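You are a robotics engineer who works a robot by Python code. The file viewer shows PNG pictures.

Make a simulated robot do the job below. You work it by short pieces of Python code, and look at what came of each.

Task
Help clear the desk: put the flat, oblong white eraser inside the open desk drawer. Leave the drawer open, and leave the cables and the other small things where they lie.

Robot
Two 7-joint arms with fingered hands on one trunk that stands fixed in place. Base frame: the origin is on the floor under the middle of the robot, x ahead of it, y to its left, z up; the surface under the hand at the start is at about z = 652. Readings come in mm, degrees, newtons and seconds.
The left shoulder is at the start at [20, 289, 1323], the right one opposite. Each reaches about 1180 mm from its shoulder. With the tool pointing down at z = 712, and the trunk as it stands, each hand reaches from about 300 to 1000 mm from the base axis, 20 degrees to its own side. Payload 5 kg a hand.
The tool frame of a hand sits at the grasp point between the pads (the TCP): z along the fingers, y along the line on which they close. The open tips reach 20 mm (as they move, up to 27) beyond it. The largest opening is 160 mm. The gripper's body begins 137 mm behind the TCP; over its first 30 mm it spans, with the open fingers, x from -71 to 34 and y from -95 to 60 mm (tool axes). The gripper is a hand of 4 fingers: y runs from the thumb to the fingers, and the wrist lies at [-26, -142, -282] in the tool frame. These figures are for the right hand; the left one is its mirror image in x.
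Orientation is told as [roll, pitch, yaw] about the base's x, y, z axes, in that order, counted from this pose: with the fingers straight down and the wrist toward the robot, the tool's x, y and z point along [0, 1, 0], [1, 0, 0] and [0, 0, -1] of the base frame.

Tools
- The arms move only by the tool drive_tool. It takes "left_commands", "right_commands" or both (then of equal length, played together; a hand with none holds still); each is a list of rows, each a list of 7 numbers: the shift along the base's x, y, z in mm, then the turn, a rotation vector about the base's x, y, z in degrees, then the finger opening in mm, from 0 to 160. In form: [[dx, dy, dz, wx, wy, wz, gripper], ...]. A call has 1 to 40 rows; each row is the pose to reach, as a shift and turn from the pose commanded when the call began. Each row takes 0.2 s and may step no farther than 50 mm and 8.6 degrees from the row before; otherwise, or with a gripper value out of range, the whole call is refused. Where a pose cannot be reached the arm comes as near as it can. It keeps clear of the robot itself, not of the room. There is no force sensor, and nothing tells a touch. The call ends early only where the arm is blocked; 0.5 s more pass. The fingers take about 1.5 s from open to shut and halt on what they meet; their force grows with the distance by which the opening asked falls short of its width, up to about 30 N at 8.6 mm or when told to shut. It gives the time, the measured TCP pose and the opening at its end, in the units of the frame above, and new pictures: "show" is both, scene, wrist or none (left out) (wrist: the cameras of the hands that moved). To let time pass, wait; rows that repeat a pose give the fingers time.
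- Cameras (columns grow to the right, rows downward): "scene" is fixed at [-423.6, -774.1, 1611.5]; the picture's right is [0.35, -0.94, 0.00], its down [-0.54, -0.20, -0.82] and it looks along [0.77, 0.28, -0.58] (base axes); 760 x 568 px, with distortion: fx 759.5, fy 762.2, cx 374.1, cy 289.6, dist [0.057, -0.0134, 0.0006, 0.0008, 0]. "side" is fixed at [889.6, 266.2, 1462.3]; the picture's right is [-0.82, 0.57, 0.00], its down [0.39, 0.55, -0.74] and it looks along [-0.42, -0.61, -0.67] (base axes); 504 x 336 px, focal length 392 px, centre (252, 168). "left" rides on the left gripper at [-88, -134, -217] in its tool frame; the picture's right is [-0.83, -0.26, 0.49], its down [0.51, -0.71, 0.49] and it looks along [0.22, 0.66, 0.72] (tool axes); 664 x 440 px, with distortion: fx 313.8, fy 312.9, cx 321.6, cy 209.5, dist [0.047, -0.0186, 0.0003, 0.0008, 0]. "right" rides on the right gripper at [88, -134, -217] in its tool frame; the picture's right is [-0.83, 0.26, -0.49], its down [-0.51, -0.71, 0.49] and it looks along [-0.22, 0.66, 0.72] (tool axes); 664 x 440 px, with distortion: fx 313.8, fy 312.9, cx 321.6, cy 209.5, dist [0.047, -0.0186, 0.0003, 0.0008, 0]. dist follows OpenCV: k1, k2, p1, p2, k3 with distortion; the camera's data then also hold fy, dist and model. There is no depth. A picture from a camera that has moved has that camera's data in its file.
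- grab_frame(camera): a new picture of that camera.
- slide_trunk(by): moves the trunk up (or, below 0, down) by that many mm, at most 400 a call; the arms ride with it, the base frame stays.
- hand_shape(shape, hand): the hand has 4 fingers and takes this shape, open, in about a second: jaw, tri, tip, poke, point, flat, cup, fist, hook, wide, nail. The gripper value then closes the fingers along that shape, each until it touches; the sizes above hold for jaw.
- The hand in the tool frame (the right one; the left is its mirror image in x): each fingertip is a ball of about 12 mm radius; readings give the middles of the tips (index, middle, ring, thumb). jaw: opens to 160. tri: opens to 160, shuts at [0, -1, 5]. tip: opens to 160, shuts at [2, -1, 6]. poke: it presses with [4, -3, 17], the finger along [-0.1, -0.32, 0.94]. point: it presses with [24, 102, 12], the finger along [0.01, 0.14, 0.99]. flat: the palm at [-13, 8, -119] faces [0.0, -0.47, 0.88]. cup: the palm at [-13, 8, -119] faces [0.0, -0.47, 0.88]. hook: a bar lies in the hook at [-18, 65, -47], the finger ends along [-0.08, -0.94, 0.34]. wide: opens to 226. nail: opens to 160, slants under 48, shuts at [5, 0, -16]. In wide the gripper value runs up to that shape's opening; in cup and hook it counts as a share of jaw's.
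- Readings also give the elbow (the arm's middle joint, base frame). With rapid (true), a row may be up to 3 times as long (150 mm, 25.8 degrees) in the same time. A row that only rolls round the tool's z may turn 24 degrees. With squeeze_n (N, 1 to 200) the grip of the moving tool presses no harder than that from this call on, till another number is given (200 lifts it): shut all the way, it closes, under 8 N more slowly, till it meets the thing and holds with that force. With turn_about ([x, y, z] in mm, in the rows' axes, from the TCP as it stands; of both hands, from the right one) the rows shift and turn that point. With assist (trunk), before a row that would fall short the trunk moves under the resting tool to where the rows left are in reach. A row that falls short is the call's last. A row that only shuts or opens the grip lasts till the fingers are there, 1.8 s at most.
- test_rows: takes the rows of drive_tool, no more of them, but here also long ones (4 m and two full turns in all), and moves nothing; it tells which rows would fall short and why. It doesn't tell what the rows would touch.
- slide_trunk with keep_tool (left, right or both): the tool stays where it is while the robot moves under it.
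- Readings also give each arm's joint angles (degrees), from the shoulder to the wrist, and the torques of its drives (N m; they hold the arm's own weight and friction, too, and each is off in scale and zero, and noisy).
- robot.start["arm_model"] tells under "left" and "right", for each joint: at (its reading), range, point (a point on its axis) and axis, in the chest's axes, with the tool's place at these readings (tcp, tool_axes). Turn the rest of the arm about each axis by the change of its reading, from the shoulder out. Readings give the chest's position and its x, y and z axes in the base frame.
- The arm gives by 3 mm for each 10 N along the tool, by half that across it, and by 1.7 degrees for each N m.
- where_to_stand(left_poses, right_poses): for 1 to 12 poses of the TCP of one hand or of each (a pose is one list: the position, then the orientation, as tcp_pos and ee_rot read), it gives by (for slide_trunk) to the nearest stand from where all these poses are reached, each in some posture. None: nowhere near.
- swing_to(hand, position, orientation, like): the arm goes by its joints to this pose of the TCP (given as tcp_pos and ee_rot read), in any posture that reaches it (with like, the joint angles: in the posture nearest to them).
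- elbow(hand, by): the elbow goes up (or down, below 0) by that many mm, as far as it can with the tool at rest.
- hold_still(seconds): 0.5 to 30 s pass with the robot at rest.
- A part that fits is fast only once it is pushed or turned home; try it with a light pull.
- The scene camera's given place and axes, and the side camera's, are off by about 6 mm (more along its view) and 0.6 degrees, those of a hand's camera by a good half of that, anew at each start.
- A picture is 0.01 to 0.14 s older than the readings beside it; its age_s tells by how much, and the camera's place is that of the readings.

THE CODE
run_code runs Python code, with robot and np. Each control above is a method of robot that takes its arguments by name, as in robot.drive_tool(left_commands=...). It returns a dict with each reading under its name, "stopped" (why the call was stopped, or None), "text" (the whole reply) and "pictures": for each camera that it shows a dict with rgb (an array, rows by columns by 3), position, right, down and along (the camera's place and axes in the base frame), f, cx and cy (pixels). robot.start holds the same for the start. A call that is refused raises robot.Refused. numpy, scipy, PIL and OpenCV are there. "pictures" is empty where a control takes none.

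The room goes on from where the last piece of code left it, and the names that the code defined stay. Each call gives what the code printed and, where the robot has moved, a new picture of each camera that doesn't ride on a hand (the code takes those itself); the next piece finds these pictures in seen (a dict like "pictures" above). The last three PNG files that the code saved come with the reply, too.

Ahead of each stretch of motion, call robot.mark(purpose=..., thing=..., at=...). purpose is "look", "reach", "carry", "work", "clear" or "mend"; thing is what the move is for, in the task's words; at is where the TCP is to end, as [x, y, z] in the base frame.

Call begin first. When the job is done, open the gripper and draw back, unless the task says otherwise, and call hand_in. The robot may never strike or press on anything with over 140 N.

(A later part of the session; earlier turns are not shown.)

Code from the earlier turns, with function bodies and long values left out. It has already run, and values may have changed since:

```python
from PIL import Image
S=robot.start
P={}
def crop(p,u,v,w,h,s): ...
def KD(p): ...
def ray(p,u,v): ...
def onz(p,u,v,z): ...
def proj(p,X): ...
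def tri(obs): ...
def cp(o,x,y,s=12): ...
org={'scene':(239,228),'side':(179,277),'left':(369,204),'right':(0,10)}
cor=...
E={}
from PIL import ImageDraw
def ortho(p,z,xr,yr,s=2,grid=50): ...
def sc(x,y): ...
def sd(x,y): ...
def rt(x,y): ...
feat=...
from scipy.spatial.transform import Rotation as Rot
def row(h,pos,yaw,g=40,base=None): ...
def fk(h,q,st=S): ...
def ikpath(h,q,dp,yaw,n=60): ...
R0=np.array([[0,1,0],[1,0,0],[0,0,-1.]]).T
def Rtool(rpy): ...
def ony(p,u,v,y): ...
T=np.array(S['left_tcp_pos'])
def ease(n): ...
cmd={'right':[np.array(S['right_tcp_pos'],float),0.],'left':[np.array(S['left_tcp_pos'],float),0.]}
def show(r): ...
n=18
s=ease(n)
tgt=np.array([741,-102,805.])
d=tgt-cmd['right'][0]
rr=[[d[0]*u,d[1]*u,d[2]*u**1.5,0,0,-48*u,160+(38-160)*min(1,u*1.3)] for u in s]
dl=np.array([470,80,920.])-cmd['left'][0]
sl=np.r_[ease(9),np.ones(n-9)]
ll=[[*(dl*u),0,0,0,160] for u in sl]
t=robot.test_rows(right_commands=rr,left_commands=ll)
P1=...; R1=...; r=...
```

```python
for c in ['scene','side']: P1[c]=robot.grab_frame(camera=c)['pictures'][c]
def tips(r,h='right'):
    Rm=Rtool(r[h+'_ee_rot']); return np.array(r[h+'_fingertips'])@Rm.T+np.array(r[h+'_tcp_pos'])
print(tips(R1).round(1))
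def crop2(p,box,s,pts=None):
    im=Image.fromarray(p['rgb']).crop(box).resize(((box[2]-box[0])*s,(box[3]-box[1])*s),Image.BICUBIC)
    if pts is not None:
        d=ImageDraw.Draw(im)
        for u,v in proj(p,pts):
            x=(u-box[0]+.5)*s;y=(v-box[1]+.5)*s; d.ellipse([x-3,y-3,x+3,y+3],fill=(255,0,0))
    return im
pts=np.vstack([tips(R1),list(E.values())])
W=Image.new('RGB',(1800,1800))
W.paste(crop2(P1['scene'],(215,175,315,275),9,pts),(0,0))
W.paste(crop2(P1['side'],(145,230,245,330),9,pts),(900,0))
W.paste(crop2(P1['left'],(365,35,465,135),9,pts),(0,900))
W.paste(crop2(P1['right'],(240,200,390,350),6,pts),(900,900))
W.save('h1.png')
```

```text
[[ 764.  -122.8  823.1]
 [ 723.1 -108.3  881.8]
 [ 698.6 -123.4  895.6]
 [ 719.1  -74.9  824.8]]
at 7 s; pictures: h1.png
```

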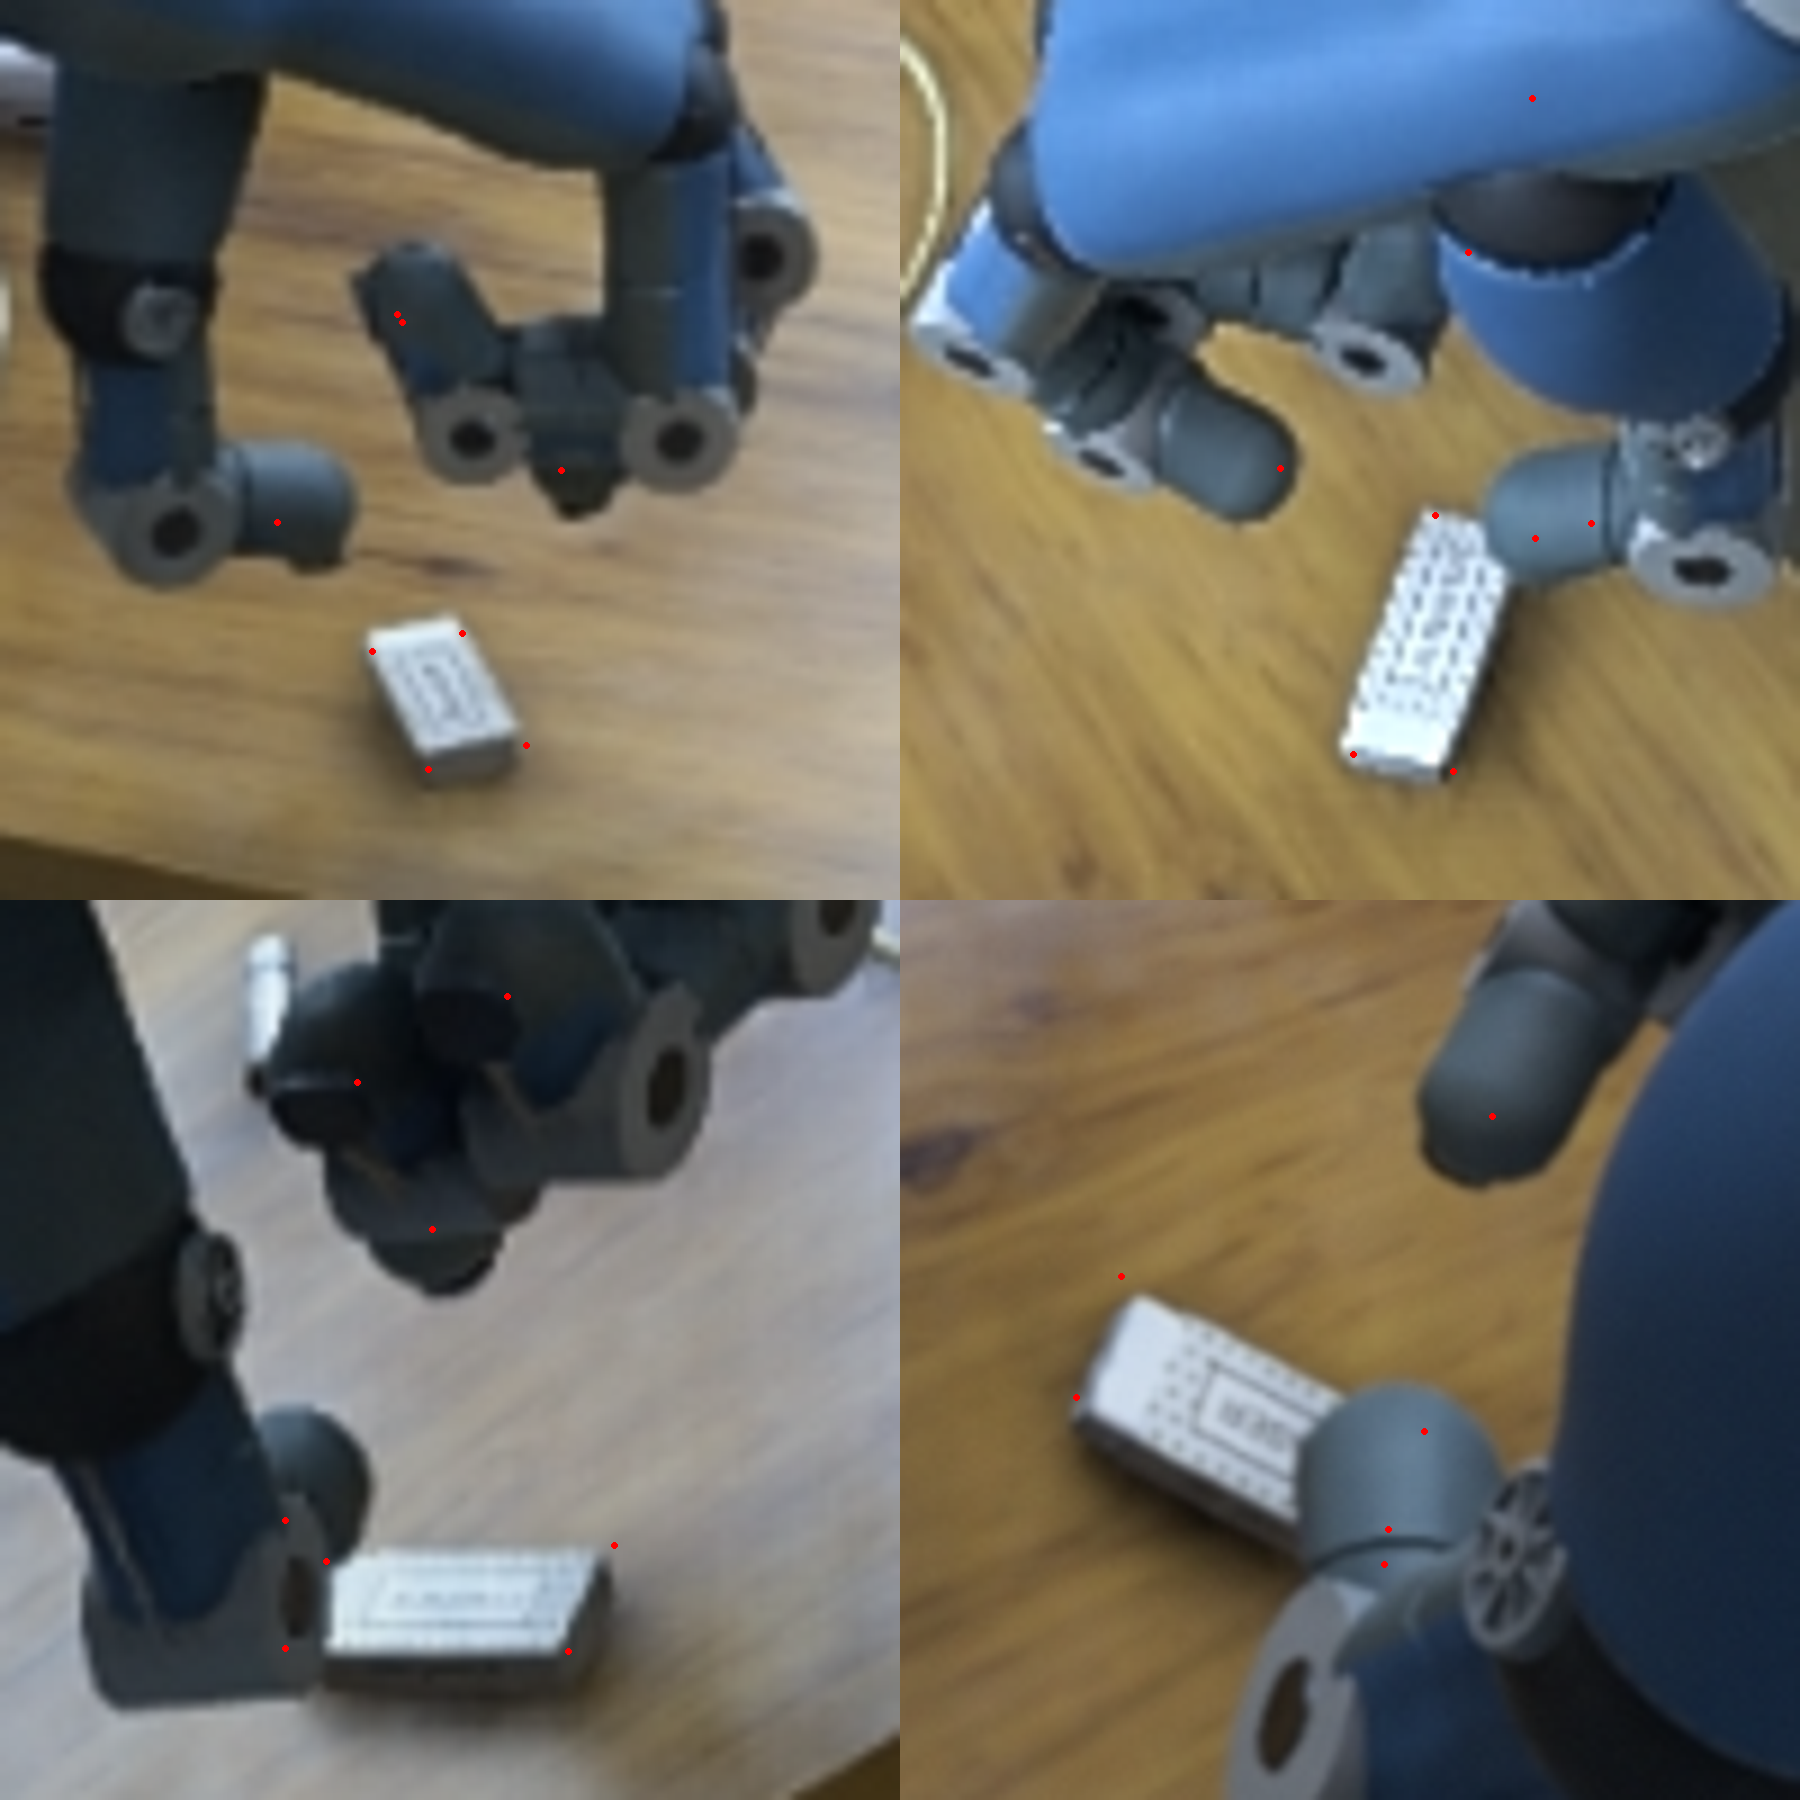

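```python
from scipy.optimize import least_squares
views={'scene':(P['scene'],'scene',None),'side':(P['side'],'side',None),'l0':(P['left'],'left',Rtool(S['left_ee_rot'])),'r0':(P['right'],'right',Rtool(S['right_ee_rot'])),
 'l1':(P1['left'],'left',Rtool(R1['left_ee_rot'])),'r1':(P1['right'],'right',Rtool(R1['right_ee_rot']))}
obs=[]
nm={'scene':'scene','side':'side','left':'l0','right':'r0'}
for k,d in cor.items():
    for c,xy in d.items(): obs.append((k,nm[c],cp(org[c],*xy)))
obs+=[('C','l1',cp((365,35),602,1551-900,9)),('D','l1',cp((365,35),556,1650-900,9)),('B','r1',cp((240,200),1138-900,1294-900,6)),('A','r1',cp((240,200),1088-900,1405-900,6))]
def vn(p): return [k for k,v in views.items() if v[0] is p][0]
for k,o in feat.items():
    for p,u,v in o: obs.append((k,vn(p),(u,v)))
obs+=[('batt','scene',rt(651,427)),('batt','l0',rt(755,279)),('batt','r0',rt(265,39)),('batt','r1',rt(533,260)),
('red','l0',rt(932,33)),('red','r0',rt(559,134)),('red','r1',rt(713,113)),('red','scene',(466,199.5)),
('gcap','l0',rt(1001,81)),('gcap','r0',rt(519,177)),('gcap','r1',rt(774,210)),('gcap','side',sd(90,733)),
('earb','scene',rt(441,363)),('earb','l1',rt(542,238)),
('plug','scene',rt(422,394)),('plug','l1',rt(563,268)),
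('mic','l0',rt(841,220)),('mic','r1',rt(641,249)),('mic','side',sd(220,895))]
names=sorted({o[0] for o in obs}); cams=['scene','side','left','right']
def adj(p,cam,Rt,x):
    d=x[6*cams.index(cam):6*cams.index(cam)+6]; t=d[:3]; w=np.radians(d[3:])
    if Rt is not None: t=Rt@t; w=Rt@w
    Q=Rot.from_rotvec(w).as_matrix(); q=dict(p); q['position']=np.array(p['position'])+t
    for k in['right','down','along']: q[k]=Q@np.array(p[k])
    return q
X0=np.array([tri([(views[v][0],*uv) for k,v,uv in obs if k==n])[0] for n in names])
sig=np.r_[[5,5,5,.45,.45,.45]*2,[2.7,2.7,2.7,.25,.25,.25]*2]
def res(x):
    V={k:adj(*v,x) for k,v in views.items()}; X=x[24:].reshape(-1,3)
    r=[(proj(V[v],X[names.index(k)])[0]-uv)/(0.35 if k in 'ABCD' else 0.7) for k,v,uv in obs]
    return np.r_[np.ravel(r),x[:24]/sig]
sol=least_squares(res,np.r_[np.zeros(24),X0.ravel()],loss='soft_l1'); xs=sol.x
print(xs[:24].reshape(4,6).round(2)); C=np.linalg.inv(sol.jac.T@sol.jac); sdv=np.sqrt(np.diag(C))[24:].reshape(-1,3)
XX=dict(zip(names,xs[24:].reshape(-1,3)))
for i,n_ in enumerate(names): print(n_,XX[n_].round(1),sdv[i].round(1))
print(np.abs(sol.fun).max(),np.sqrt(np.mean(sol.fun**2)))
Ec=np.mean([XX[k] for k in 'ABCD'],0); ax=XX['A']+XX['B']-XX['C']-XX['D']; print(Ec,np.degrees(np.arctan2(ax[1],ax[0])))
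V={k:adj(*v,xs) for k,v in views.items()}
# thickness from near bottom corners
for v,k,uv in [('scene','D',cp(org['scene'],280,412)),('scene','C',cp(org['scene'],402,382)),('r0','C',cp(org['right'],392,478)),('l1','D',cp((365,35),566,1690-900,9))]:
    hs=np.arange(0,25,.1); e=np.linalg.norm(proj(V[v],XX[k]-hs[:,None]*[0,0,1])-uv,axis=1); print(v,k,hs[e.argmin()],e.min())
W=Image.new('RGB',(1800,1800)); pts=np.vstack([tips(R1),[XX[k] for k in 'ABCD']])
W.paste(crop2(adj(P1['scene'],'scene',None,xs),(215,175,315,275),9,pts),(0,0))
W.paste(crop2(adj(P1['side'],'side',None,xs),(145,230,245,330),9,pts),(900,0))
W.paste(crop2(V['l1'],(365,35,465,135),9,pts),(0,900))
W.paste(crop2(V['r1'],(240,200,390,350),6,pts),(900,900))
W.save('h1b.png')
```

```text
[[ 0.41  9.53 -5.42 -0.07  0.01 -0.1 ]
 [-4.55 -1.3  -3.33  0.24  0.17 -0.26]
 [ 0.2  -0.51  0.71  0.23  0.13 -0.03]
 [ 0.85 -8.32 -8.05 -0.06  0.26  0.13]]
A [752.  -69.5 771. ] [1.8 2.  3.5]
B [766.1 -85.2 770.8] [1.7 2.  3.5]
C [ 726.1 -121.7  771.6] [1.8 1.9 3.4]
D [ 710.7 -104.8  771.3] [1.8 1.9 3.3]
batt [ 932.2 -150.5  766.8] [1.8 2.  3.8]
earb [985.2 145.3 767.4] [7.6 3.7 6. ]
frontR [ 432.3 -860.1  741.7] [2.6 2.7 4.6]
gcap [ 977.9 -424.3  768.4] [1.9 2.3 4.1]
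greenc [ 535.5 -729.3  664.4] [2.8 2.4 4.8]
key [ 836.  -349.8  765.7] [2.1 2.  3.8]
mic [ 941.  -246.2  764.7] [1.9 2.3 4.1]
orange [ 570.8 -565.3  677.3] [2.6 2.2 4.3]
paperc [ 846.7 -662.8  761.2] [2.7 2.4 4.5]
plug [920.8 134.6 760.4] [7.  3.5 5.8]
qr [ 515.3 -420.4  671. ] [2.5 2.2 4. ]
red [1099.4 -429.2  769.9] [2.1 2.1 4.1]
rimL_front [ 438.6 -320.8  735.6] [2.6 2.5 4.6]
usb [ 607.2 -652.8  661.2] [2.7 2.3 4.6]
usbplug [ 767.8 -500.7  766. ] [2.3 2.  4.1]
3.0812376482603283 0.646160756747676
[738.71154242 -95.32286536 771.18246479] 41.45983218444498
scene D 8.700000000000001 0.14998885939588194
scene C 8.3 0.5703026935927511
r0 C 8.200000000000001 0.12608968571250348
l1 D 9.700000000000001 0.5501045303891047
at 7 s; pictures: h1b.png
```

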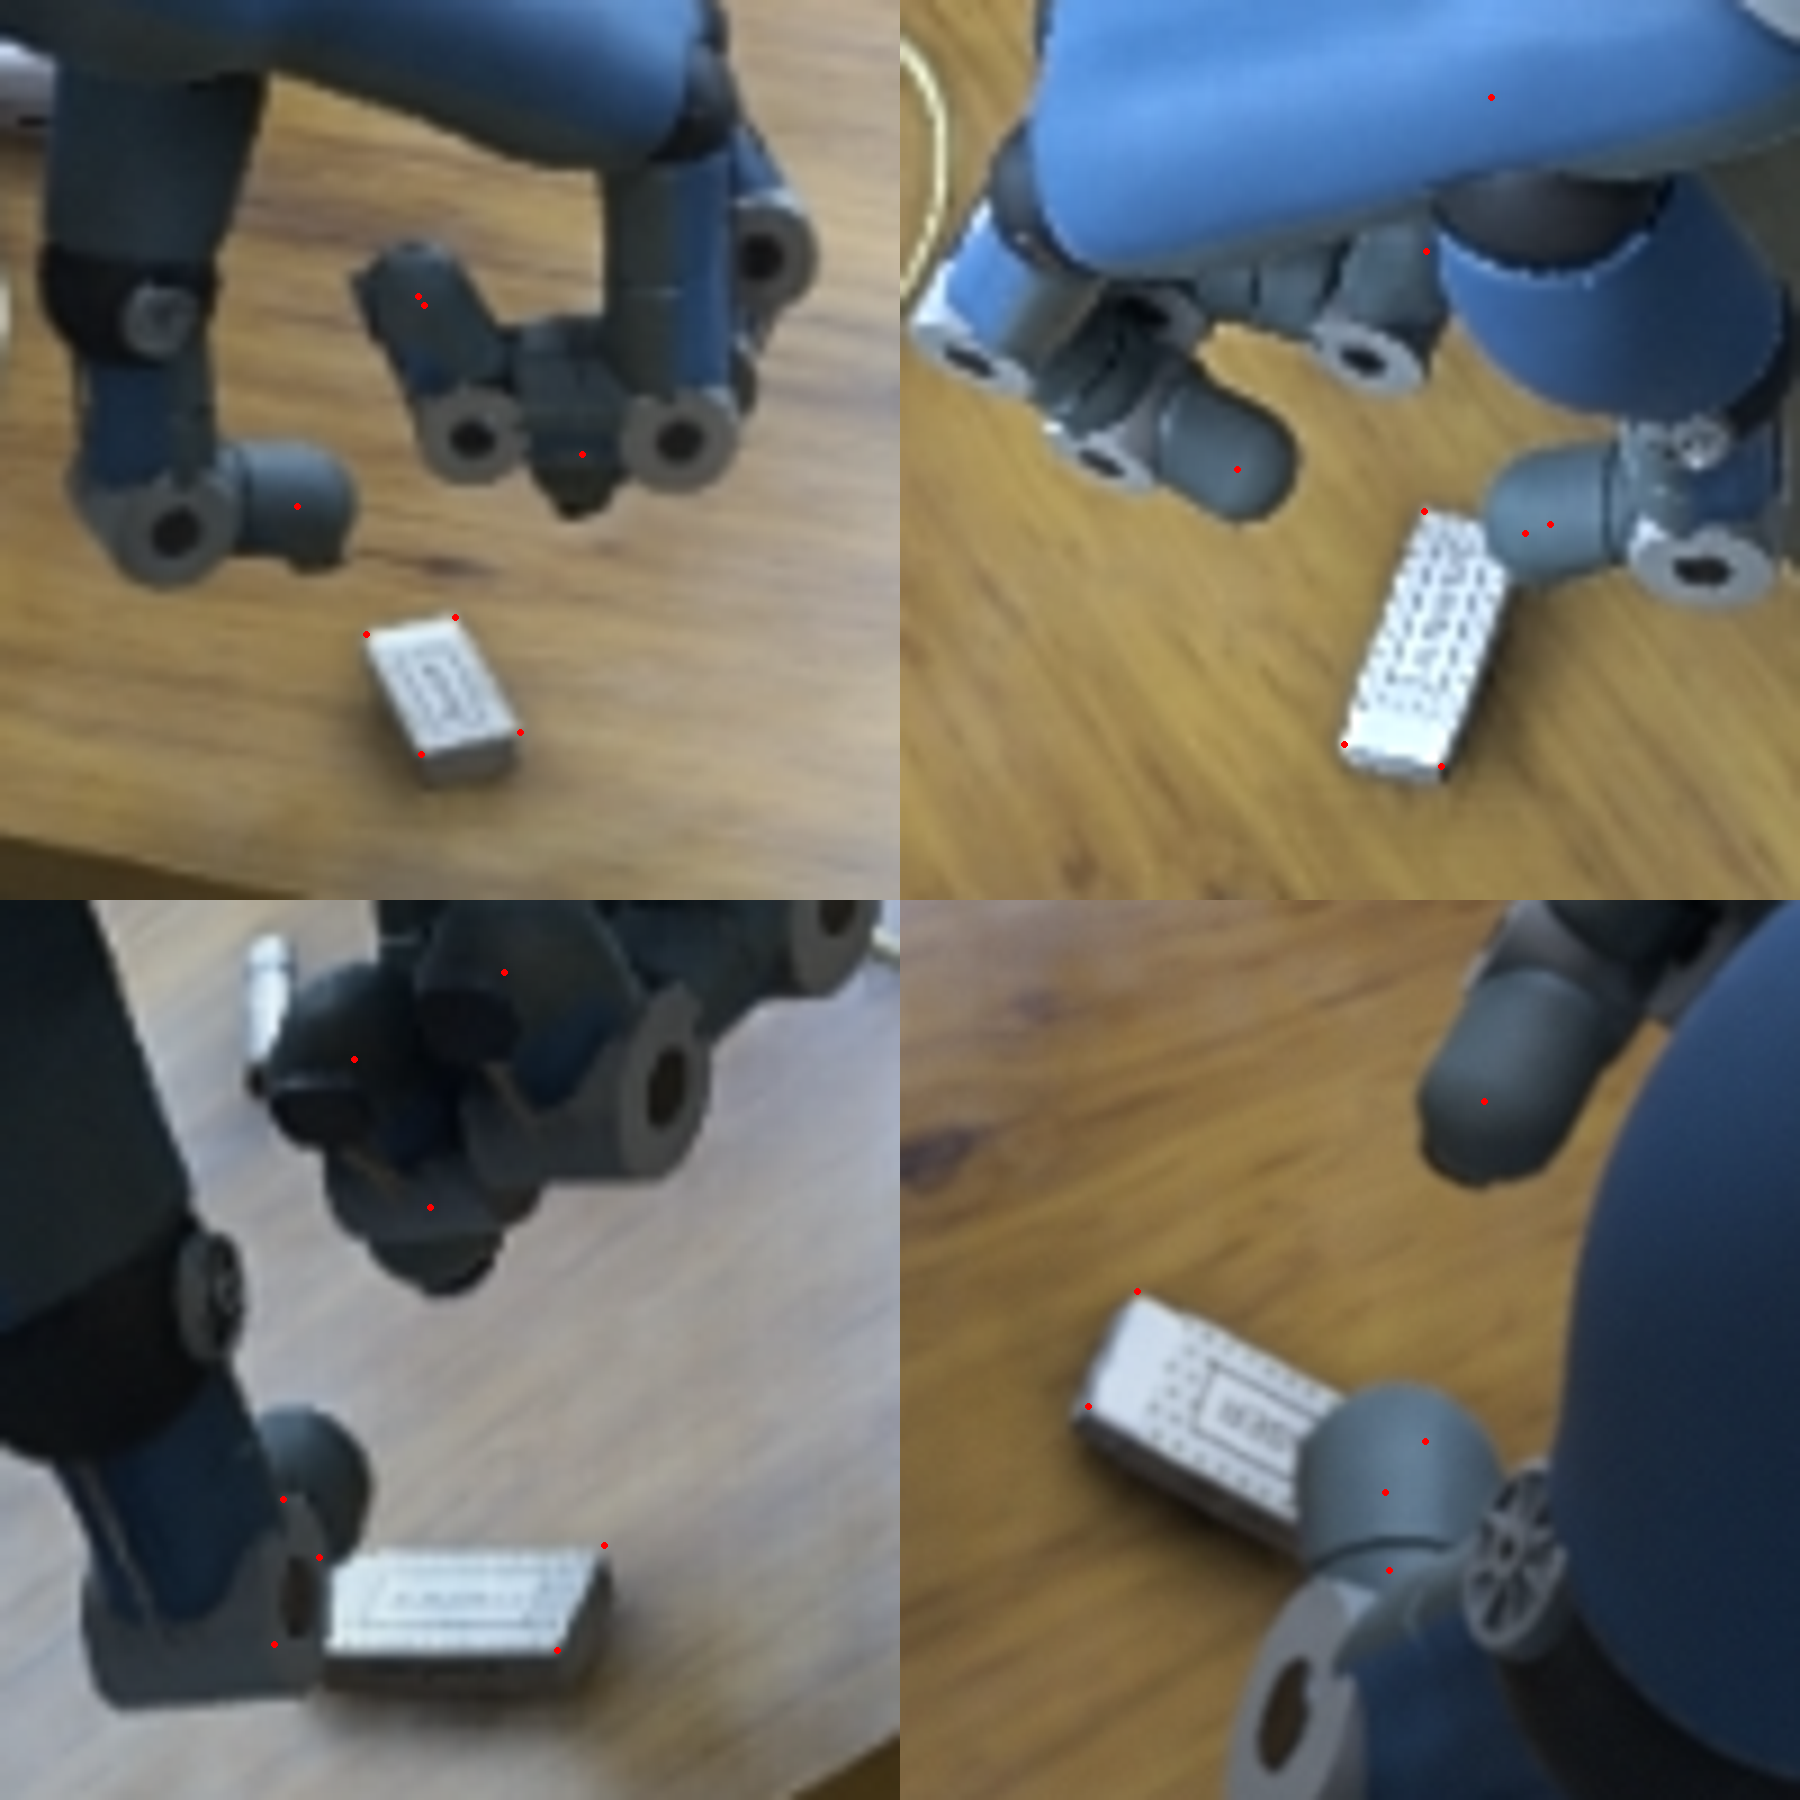

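```python
robot.mark(purpose='reach',thing='white eraser',at=[736,-98,758])
d=np.array([735.7,-98,758.])-np.array(R1['right_tcp_pos'])
rows=[[d[0]*a,d[1]*a,d[2]*b,0,0,-0.4*a,38] for a,b in [(0.4,0.22),(0.8,0.5),(1,0.72),(1,0.86),(1,0.95),(1,1)]]
r=robot.drive_tool(right_commands=rows,show='both'); show(r); R2=r; P2=r['pictures']
for c in ['left','scene','side']:
    if c not in P2: P2[c]=robot.grab_frame(camera=c)['pictures'][c]
def quad(Pn,r,name,boxes=None,pts=None):
    W=Image.new('RGB',(1800,1800)); T=np.array(r['right_tcp_pos'])
    for i,(c,hw,s) in enumerate([('scene',50,9),('side',50,9),('left',50,9),('right',75,6)]):
        Rt=Rtool(r[c+'_ee_rot']) if c in('left','right') else None
        p=adj(Pn[c],c,Rt,xs); u,v=np.round(proj(p,T)[0]).astype(int)
        W.paste(crop2(p,(u-hw,v-hw-10,u+hw,v+hw-10),s,pts),((i%2)*900,(i//2)*900))
    W.save(name)
quad(P2,r,'h2.png',pts=np.vstack([tips(r)[[0,3]],[XX[k] for k in 'ABCD']]))
```

```text
stopped None
time_s 8.2
left_tcp_pos [468.2, 79.8, 921.1]
left_ee_rot [0.0, 0.0, 0.0]
left_finger_gap 159.7
left_shape jaw
left_fingertips [[-11.1, 91.0, 4.7], [18.6, 92.1, 5.0], [47.7, 92.8, 0.3], [0.7, -93.2, 3.5]]
left_joint angles [126.8, 2.4, 34.9, 138.8, 42.6, 57.8, -28.9]
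left_joint torques [35.5, 1.03, 9.97, -0.22, -0.8, 3.74, 0.27]
left_elbow [394.9, 291.1, 1569.3]
right_tcp_pos [735.3, -98.5, 757.5]
right_ee_rot [-0.2, -0.1, -48.6]
right_finger_gap 38.5
right_shape nail
right_fingertips [[4.1, 30.5, -15.0], [-16.6, -5.7, -73.6], [-45.0, -10.9, -87.3], [2.8, -33.2, -16.6]]
right_joint angles [101.9, -11.7, 23.1, 77.6, 90.1, 52.0, -40.6]
right_joint torques [47.87, 3.1, 5.82, -10.69, -1.71, 2.3, 0.2]
right_elbow [451.6, -184.8, 1380.2]
right joints allow a turn about the tool's z of [60.0, -160.0]
trunk travel left (down, up) [-325.0, 365.0]
chest position [9.3, -0.2, 1322.9]
chest axes [[1.0, 0.0, -0.0076], [0.0, 1.0, -0.0005], [0.0076, 0.0005, 1.0]]
at 8 s; pictures: scene, side, h2.png
```

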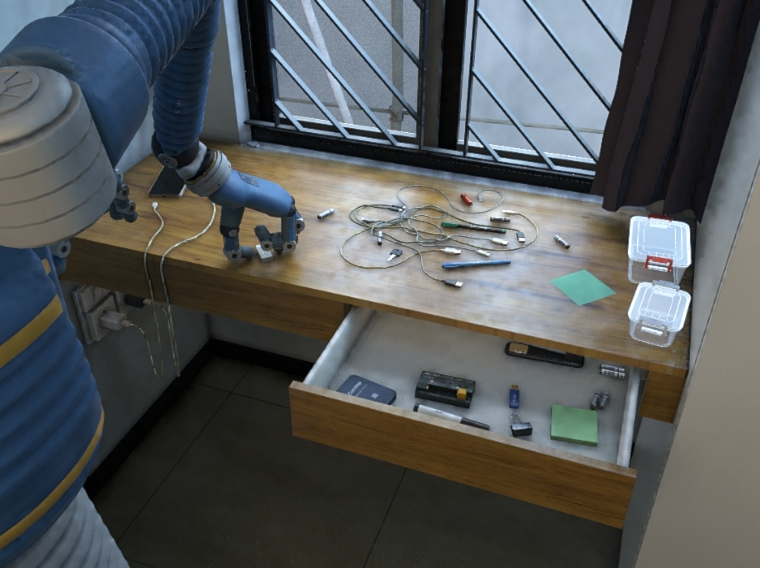

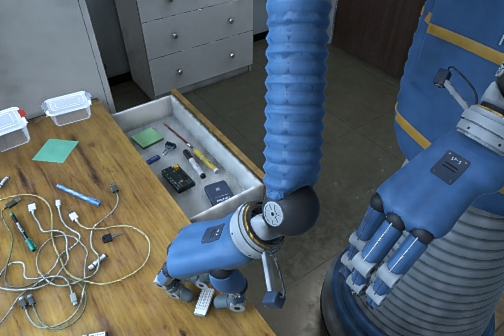

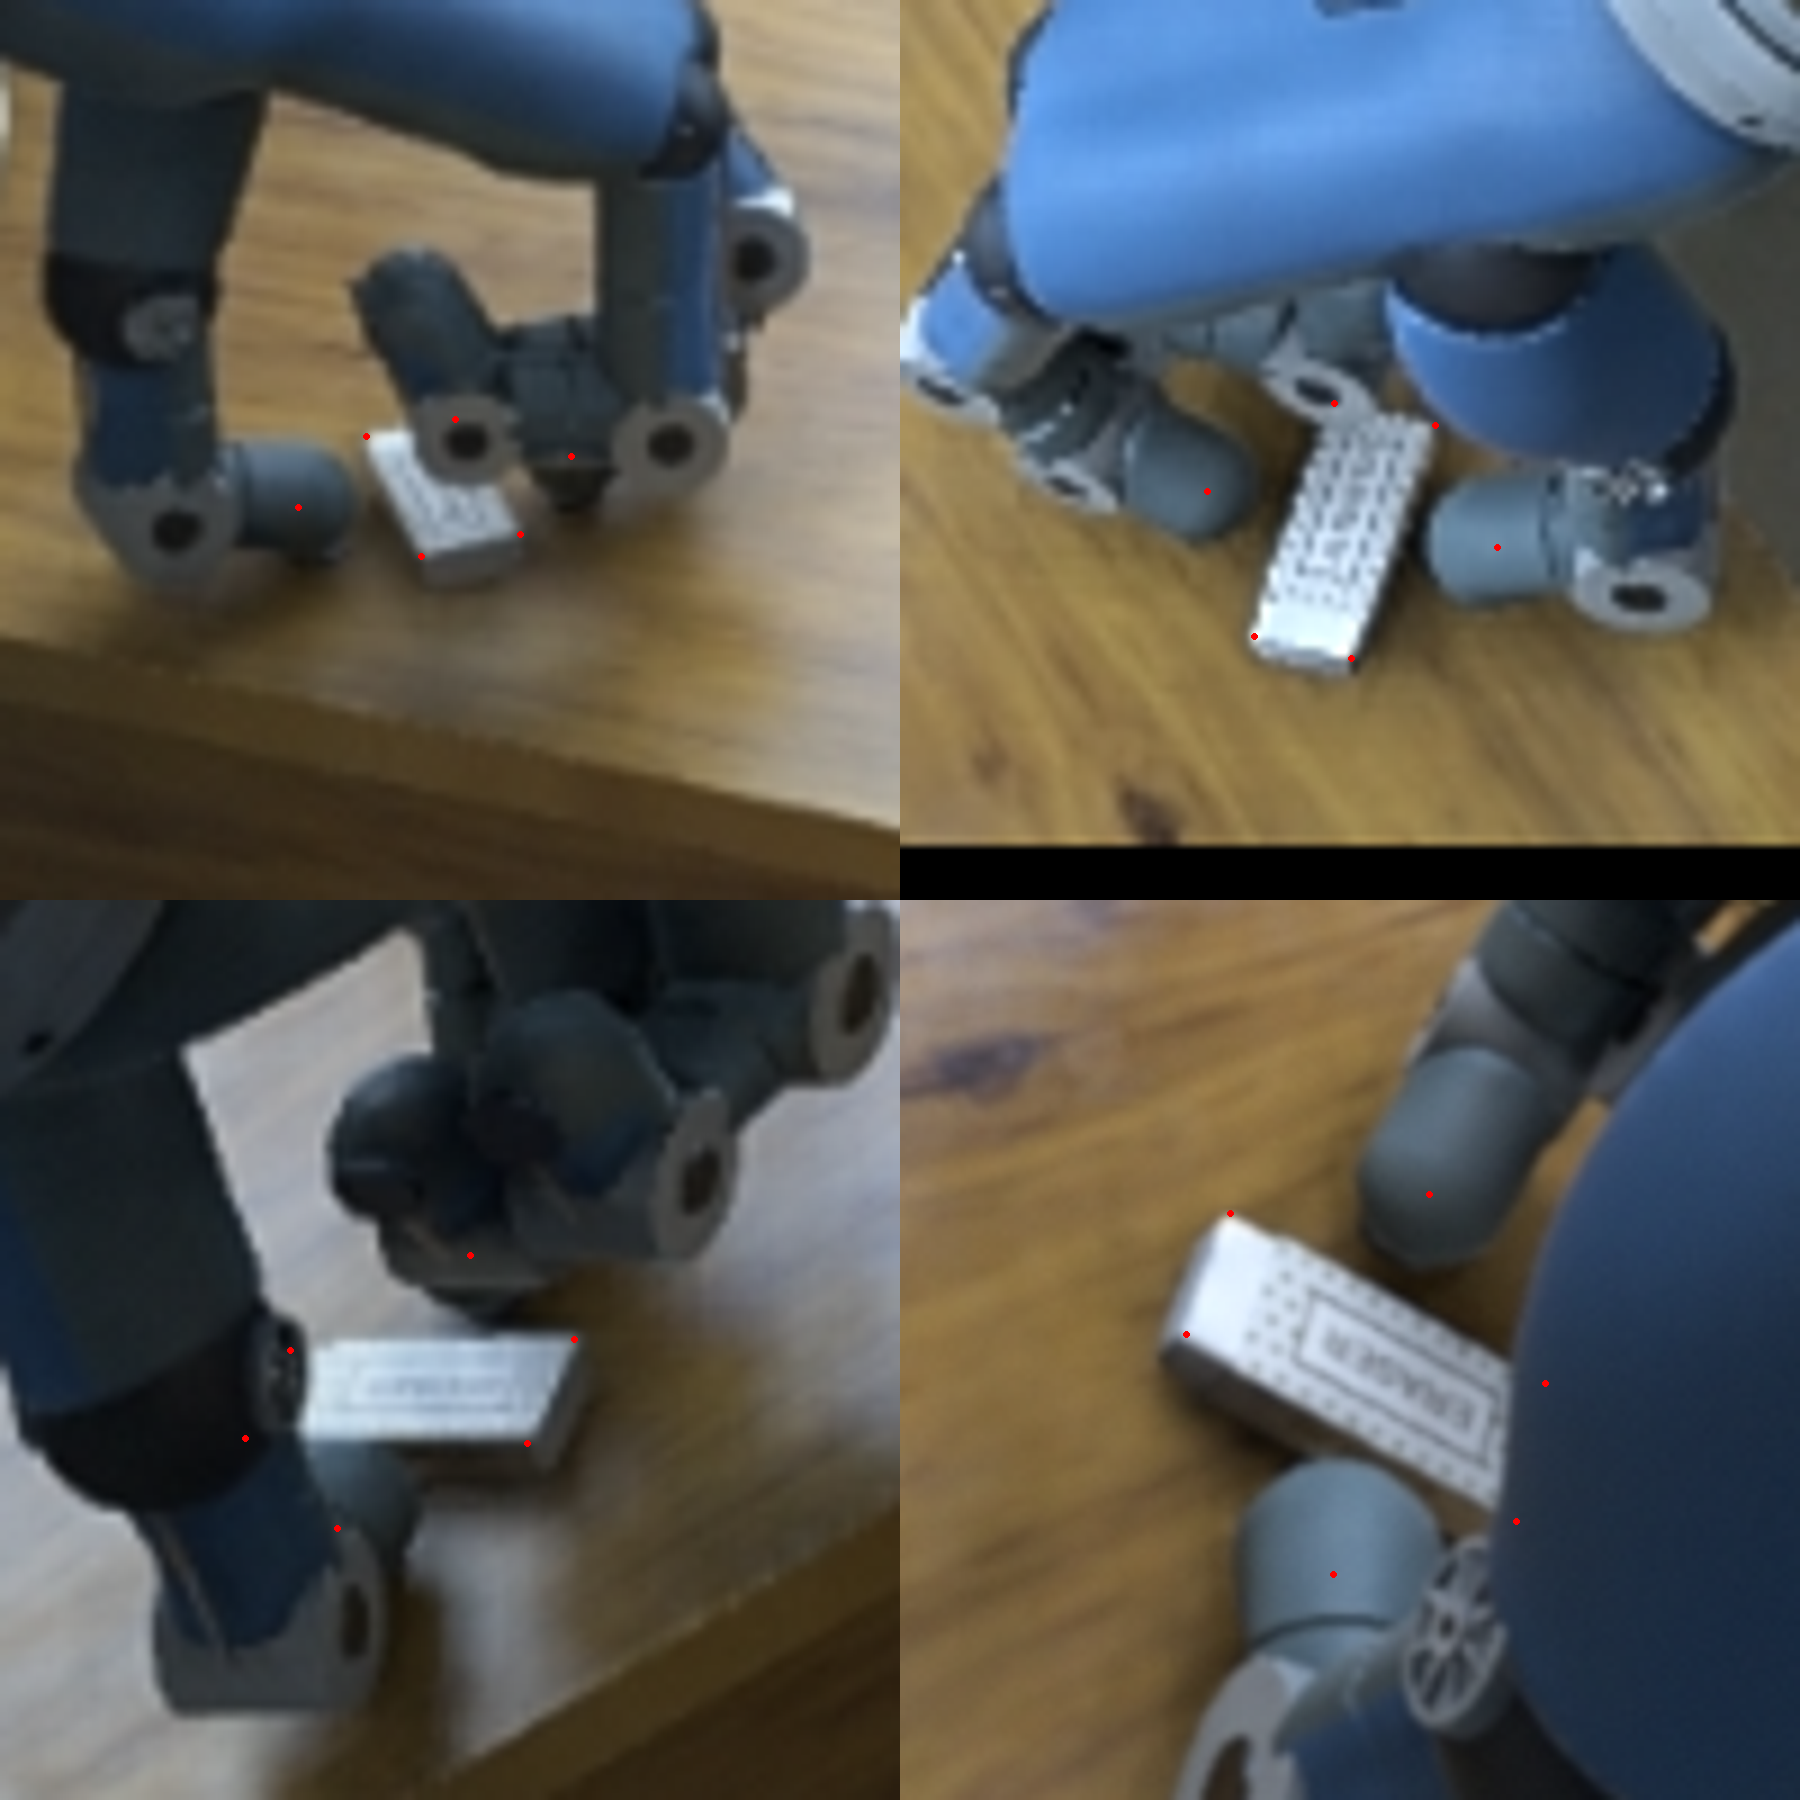

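```python
robot.mark(purpose='reach',thing='white eraser',at=[735,-98,758])
r=robot.drive_tool(right_commands=[[0,0,0,0,0,0,0]],squeeze_n=6)
print(r['right_finger_gap'],r['right_fingertips'],r['right_tcp_pos'],r['time_s'])
if 15<r['right_finger_gap']<30:
    robot.mark(purpose='carry',thing='white eraser',at=[735,-98,798])
    r=robot.drive_tool(right_commands=[[0,0,z,0,0,0,0] for z in (8,16,24,32,40)])
show(r); R3=r
P3={c:robot.grab_frame(camera=c)['pictures'][c] for c in cams}
quad(P3,r,'h3.png',pts=tips(r)[[0,3]])
```

```text
16.8 [[6.6, 18.8, -16.0], [-15.3, -6.1, -83.4], [-45.0, -10.9, -96.5], [3.5, -25.2, -17.7]] [734.8, -97.6, 758.0] 10.0
stopped None
time_s 11.7
left_tcp_pos [468.4, 79.8, 921.0]
left_ee_rot [0.0, 0.0, 0.0]
left_finger_gap 159.7
left_shape jaw
left_fingertips [[-11.1, 91.0, 4.7], [18.6, 92.1, 5.0], [47.7, 92.8, 0.3], [0.7, -93.2, 3.5]]
left_joint angles [126.8, 2.4, 34.9, 138.8, 42.6, 57.8, -29.0]
left_joint torques [36.89, 1.29, 9.76, -0.98, -0.97, 3.9, 0.48]
left_elbow [394.9, 291.1, 1569.3]
right_tcp_pos [735.4, -98.5, 797.2]
right_ee_rot [-0.2, 0.1, -48.5]
right_finger_gap 16.2
right_shape nail
right_fingertips [[5.8, 18.7, -15.3], [-15.7, -3.7, -91.9], [-44.4, -7.0, -104.0], [3.1, -24.2, -16.9]]
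right_joint angles [106.3, -10.6, 24.9, 81.1, 91.3, 53.1, -41.7]
right_joint torques [49.43, 5.15, 6.31, -11.6, -1.97, 2.68, 0.22]
right_elbow [447.0, -196.4, 1417.0]
right joints allow a turn about the tool's z of [70.0, -170.0]
trunk travel left (down, up) [-325.0, 365.0]
chest position [9.4, -0.3, 1322.8]
chest axes [[1.0, 0.0, -0.0077], [0.0, 1.0, -0.0005], [0.0077, 0.0005, 1.0]]
at 12 s; pictures: scene, side, h3.png
```

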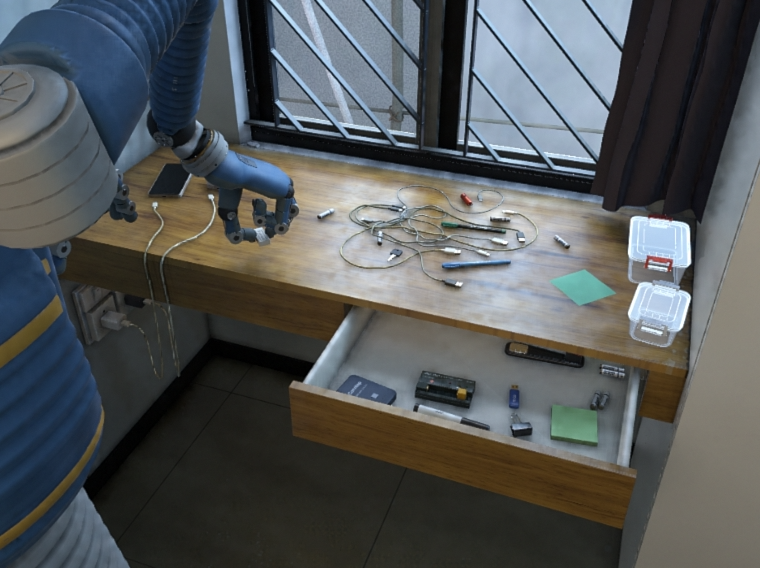

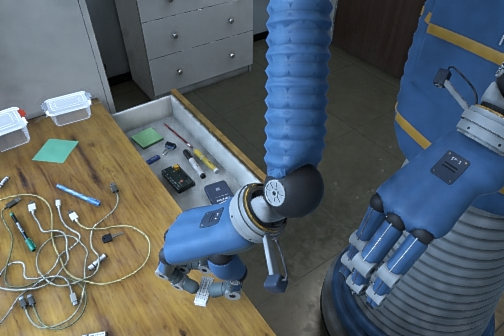

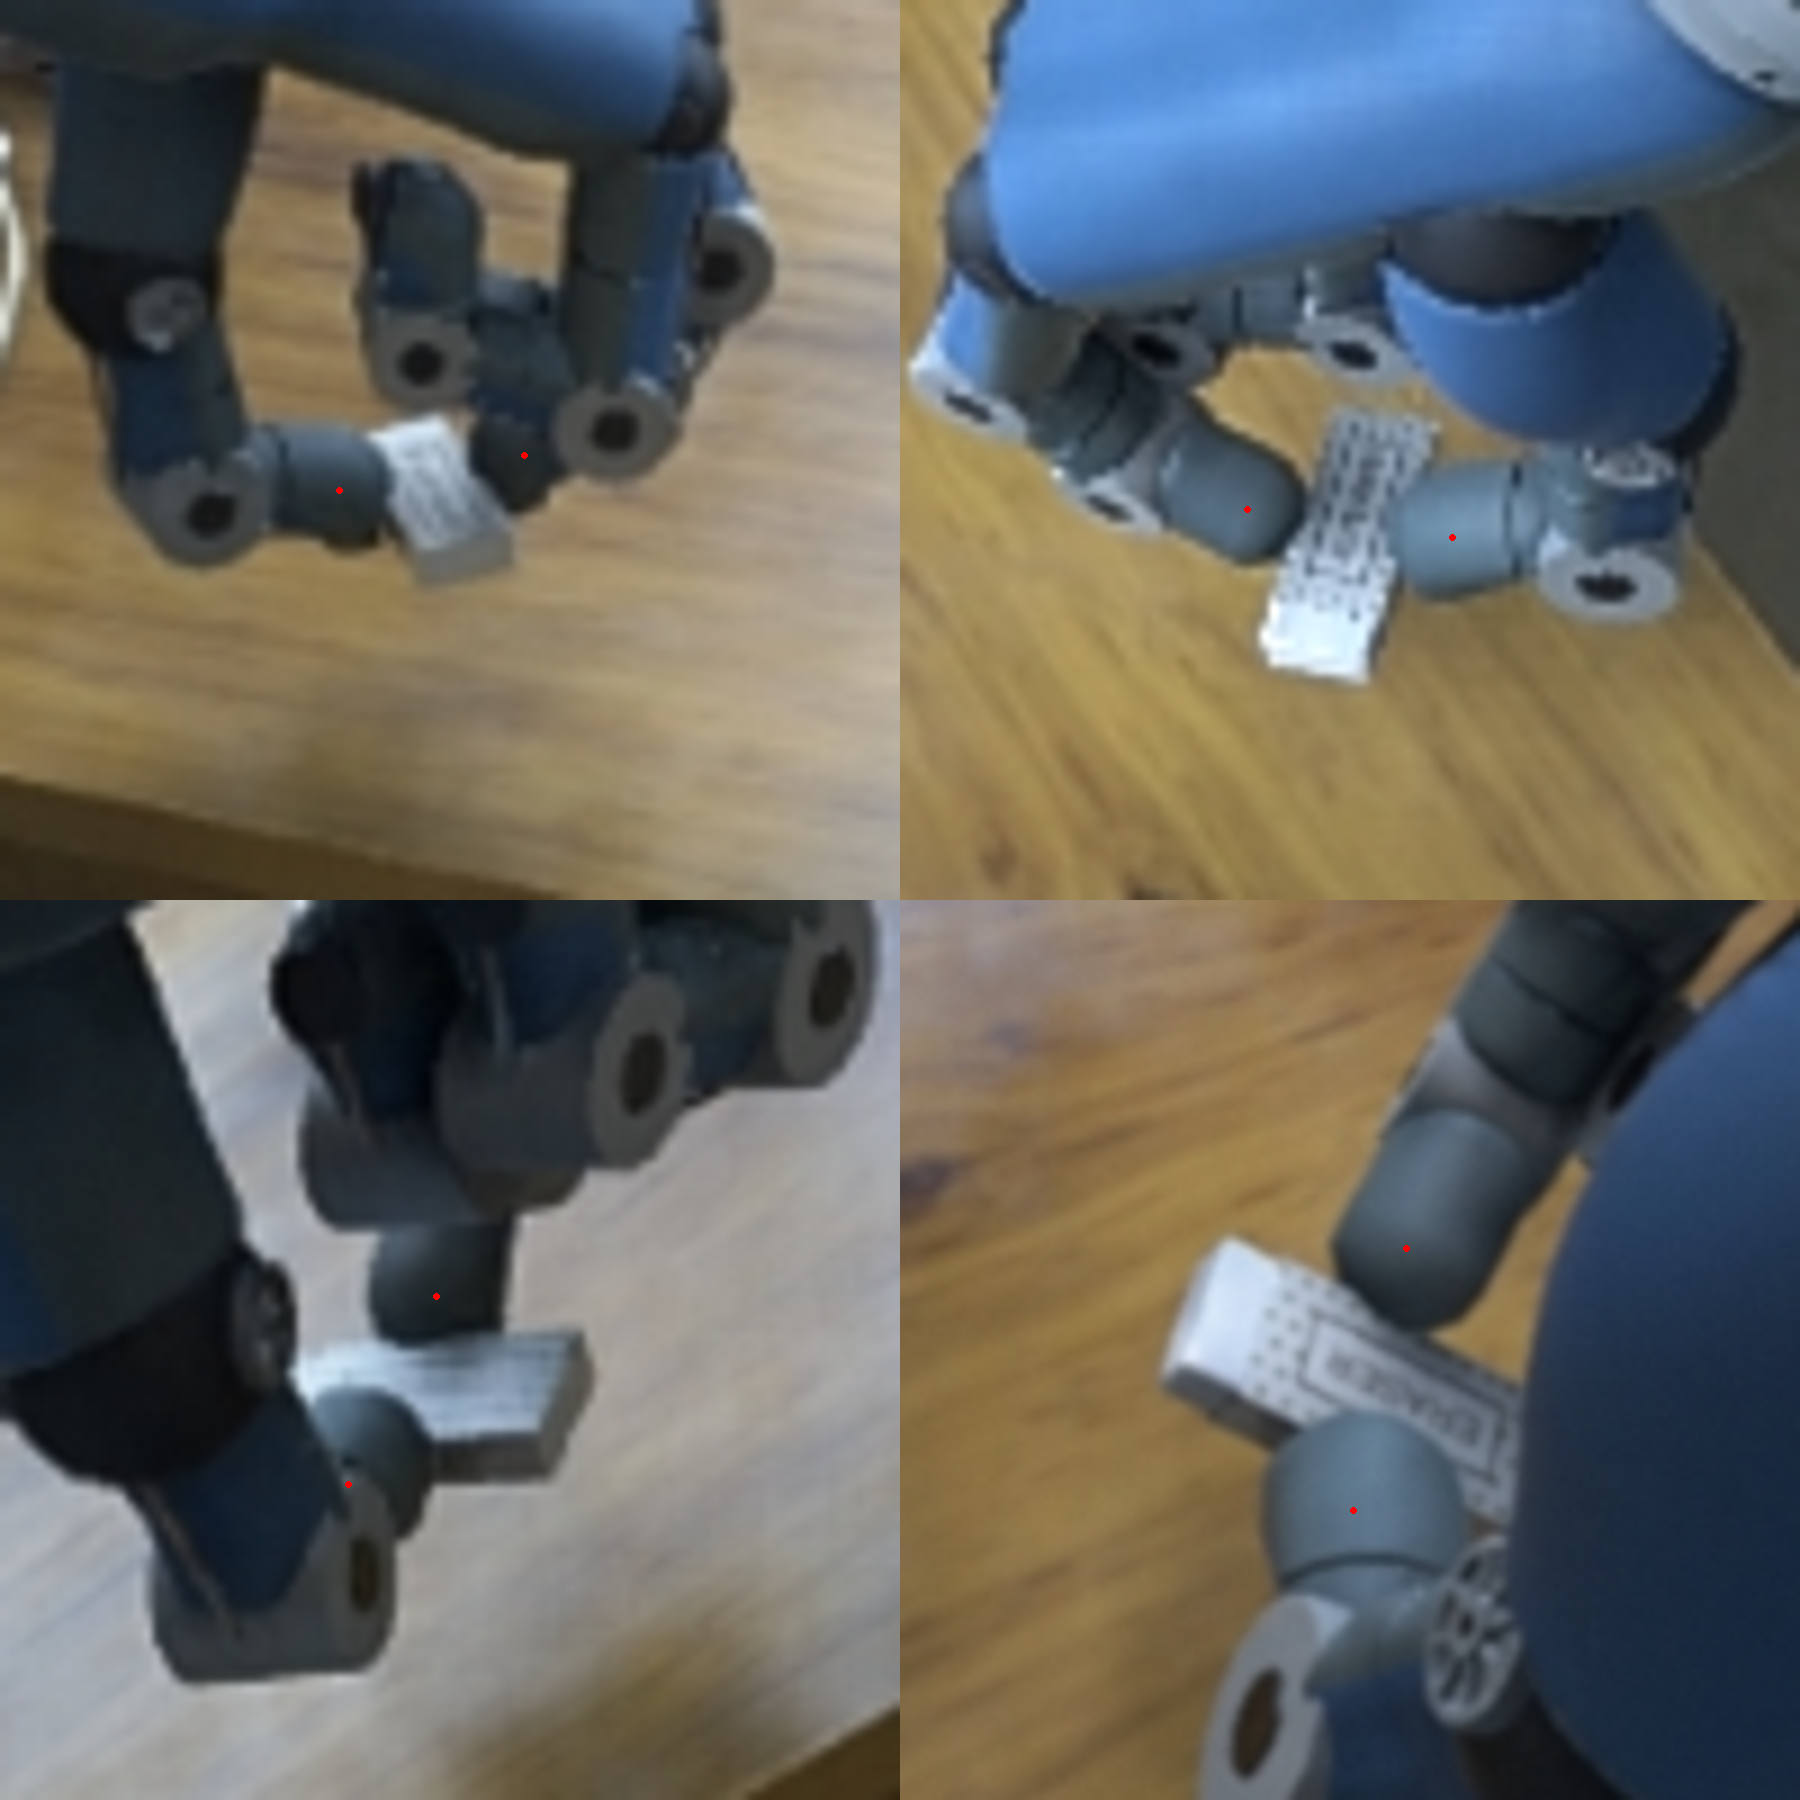

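```python
def qviews(Pn,r):
    out={}; T=np.array(r['right_tcp_pos'])
    for i,(c,hw,s) in enumerate([('scene',50,9),('side',50,9),('left',50,9),('right',75,6)]):
        Rt=Rtool(r[c+'_ee_rot']) if c in('left','right') else None
        p=adj(Pn[c],c,Rt,xs); u,v=np.round(proj(p,T)[0]).astype(int)
        out[c]=(lambda x,y,p=p,u=u,v=v,hw=hw,s=s,i=i:(p,*cp((u-hw,v-hw-10),x-(i%2)*900,y-(i//2)*900,s)))
    return out
def totool(X,r): return Rtool(r['right_ee_rot']).T@(X-np.array(r['right_tcp_pos']))
def ontx(o,r,tx):
    a,d=ray(*o); a=totool(a,r); d=Rtool(r['right_ee_rot']).T@d; return a+d*(tx-a[0])/d[0]
q=qviews(P3,R3); q2=qviews(P2,R2)
for n_,o in [('thumbIP-',[q['scene'](208,515),q['left'](365,1575)]),('thumbIP+',[q['side'](1608,585),q['right'](1258,1718)]),
  ('ringPIP-',[q['scene'](615,432),q['left'](830,988)]),('ringDIP-',[q['scene'](422,362),q['left'](643,1078)]),('thumbMP-',[q['scene'](165,315),q['left'](268,1320)]),
  ('eA',[q['scene'](368,436),q['side'](1368,655),q['right'](1178,1362)]),('eB',[q['scene'](441,416),q['side'](1262,642),q['right'](1232,1238)]),
  ('eC',[q['scene'](513,528),q['side'](1338,408),q['left'](582,1333)]),('eD',[q['scene'](422,550),q['side'](1440,424),q['left'](538,1433)])]:
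    X,e=tri(o); print(n_,totool(X,R3).round(1),e)
for n_,o,tx in [('idxPIP',q['side'](965,405),20),('idxDIP',q['side'](1105,508),17),('idxPIPsc',q['scene'](718,268),-4)]: print(n_,ontx(o,R3,tx).round(1))
for n_,o,tx in [('open idxPIP',q2['side'](938,392),20),('idxDIP',q2['side'](1065,485),17),('idxPIPsc',q2['scene'](752,258),-4),('thumbIP',q2['side'](1638,597),18),('ringPIP',q2['scene'](670,445),-58),('ringDIP',q2['scene'](465,442),-58)]: print(n_,ontx(o,R2,tx).round(1))
W=Image.new('RGB',(1800,1600))
W.paste(ortho(V['r0'],671,(430,690),(-600,-300),3),(0,0)); W.paste(ortho(V['scene'],671,(430,690),(-600,-300),3),(900,0))
W.paste(ortho(V['r0'],735,(430,690),(-600,-300),3),(0,800)); W.paste(ortho(V['side'],761,(430,690),(-600,-300),3),(900,800))
W.save('o2.png')
```

```text
thumbIP- [-18.9 -56.9 -30.7] [array([ 0.2, -0.4]), array([0.2, 0.5])]
thumbIP+ [ 11.8 -59.5 -28. ] [array([-0., -0.]), array([-0.1,  0. ])]
ringPIP- [-66.6  23.3 -60.5] [array([ 0.1, -0.2]), array([0.1, 0.3])]
ringDIP- [-58.8 -15.2 -80.9] [array([ 0.1, -0. ]), array([0. , 0.1])]
thumbMP- [-24.8 -61.7 -85.1] [array([ 0.2, -0.7]), array([0.5, 1. ])]
eA [ 30.1 -13.4 -12.6] [array([-1. ,  0.5]), array([-0.8,  0.3]), array([ 1.7, -0.8])]
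eB [ 31.3   6.2 -13.9] [array([0.1, 0.1]), array([ 0.2, -0.4]), array([-0.7, -0.6])]
eC [-22.3   9.1 -13.8] [array([0.2, 0.2]), array([-0.1, -0.4]), array([-0.7,  0.4])]
eD [-23.6 -12.3 -13.7] [array([-0. ,  0.1]), array([-0.3, -0.4]), array([-0.5,  0.5])]
idxPIP [ 20.  67. -58.]
idxDIP [ 17.   43.8 -24.2]
idxPIPsc [ -4.   64.2 -59.2]
open idxPIP [ 20.  77. -62.]
idxDIP [ 17.   55.5 -29.3]
idxPIPsc [ -4.   74.3 -62.3]
thumbIP [ 18.  -68.3 -39.4]
ringPIP [-58.   38.9 -51.9]
ringDIP [-58.   -6.3 -62.8]
at 12 s; pictures: o2.png
```

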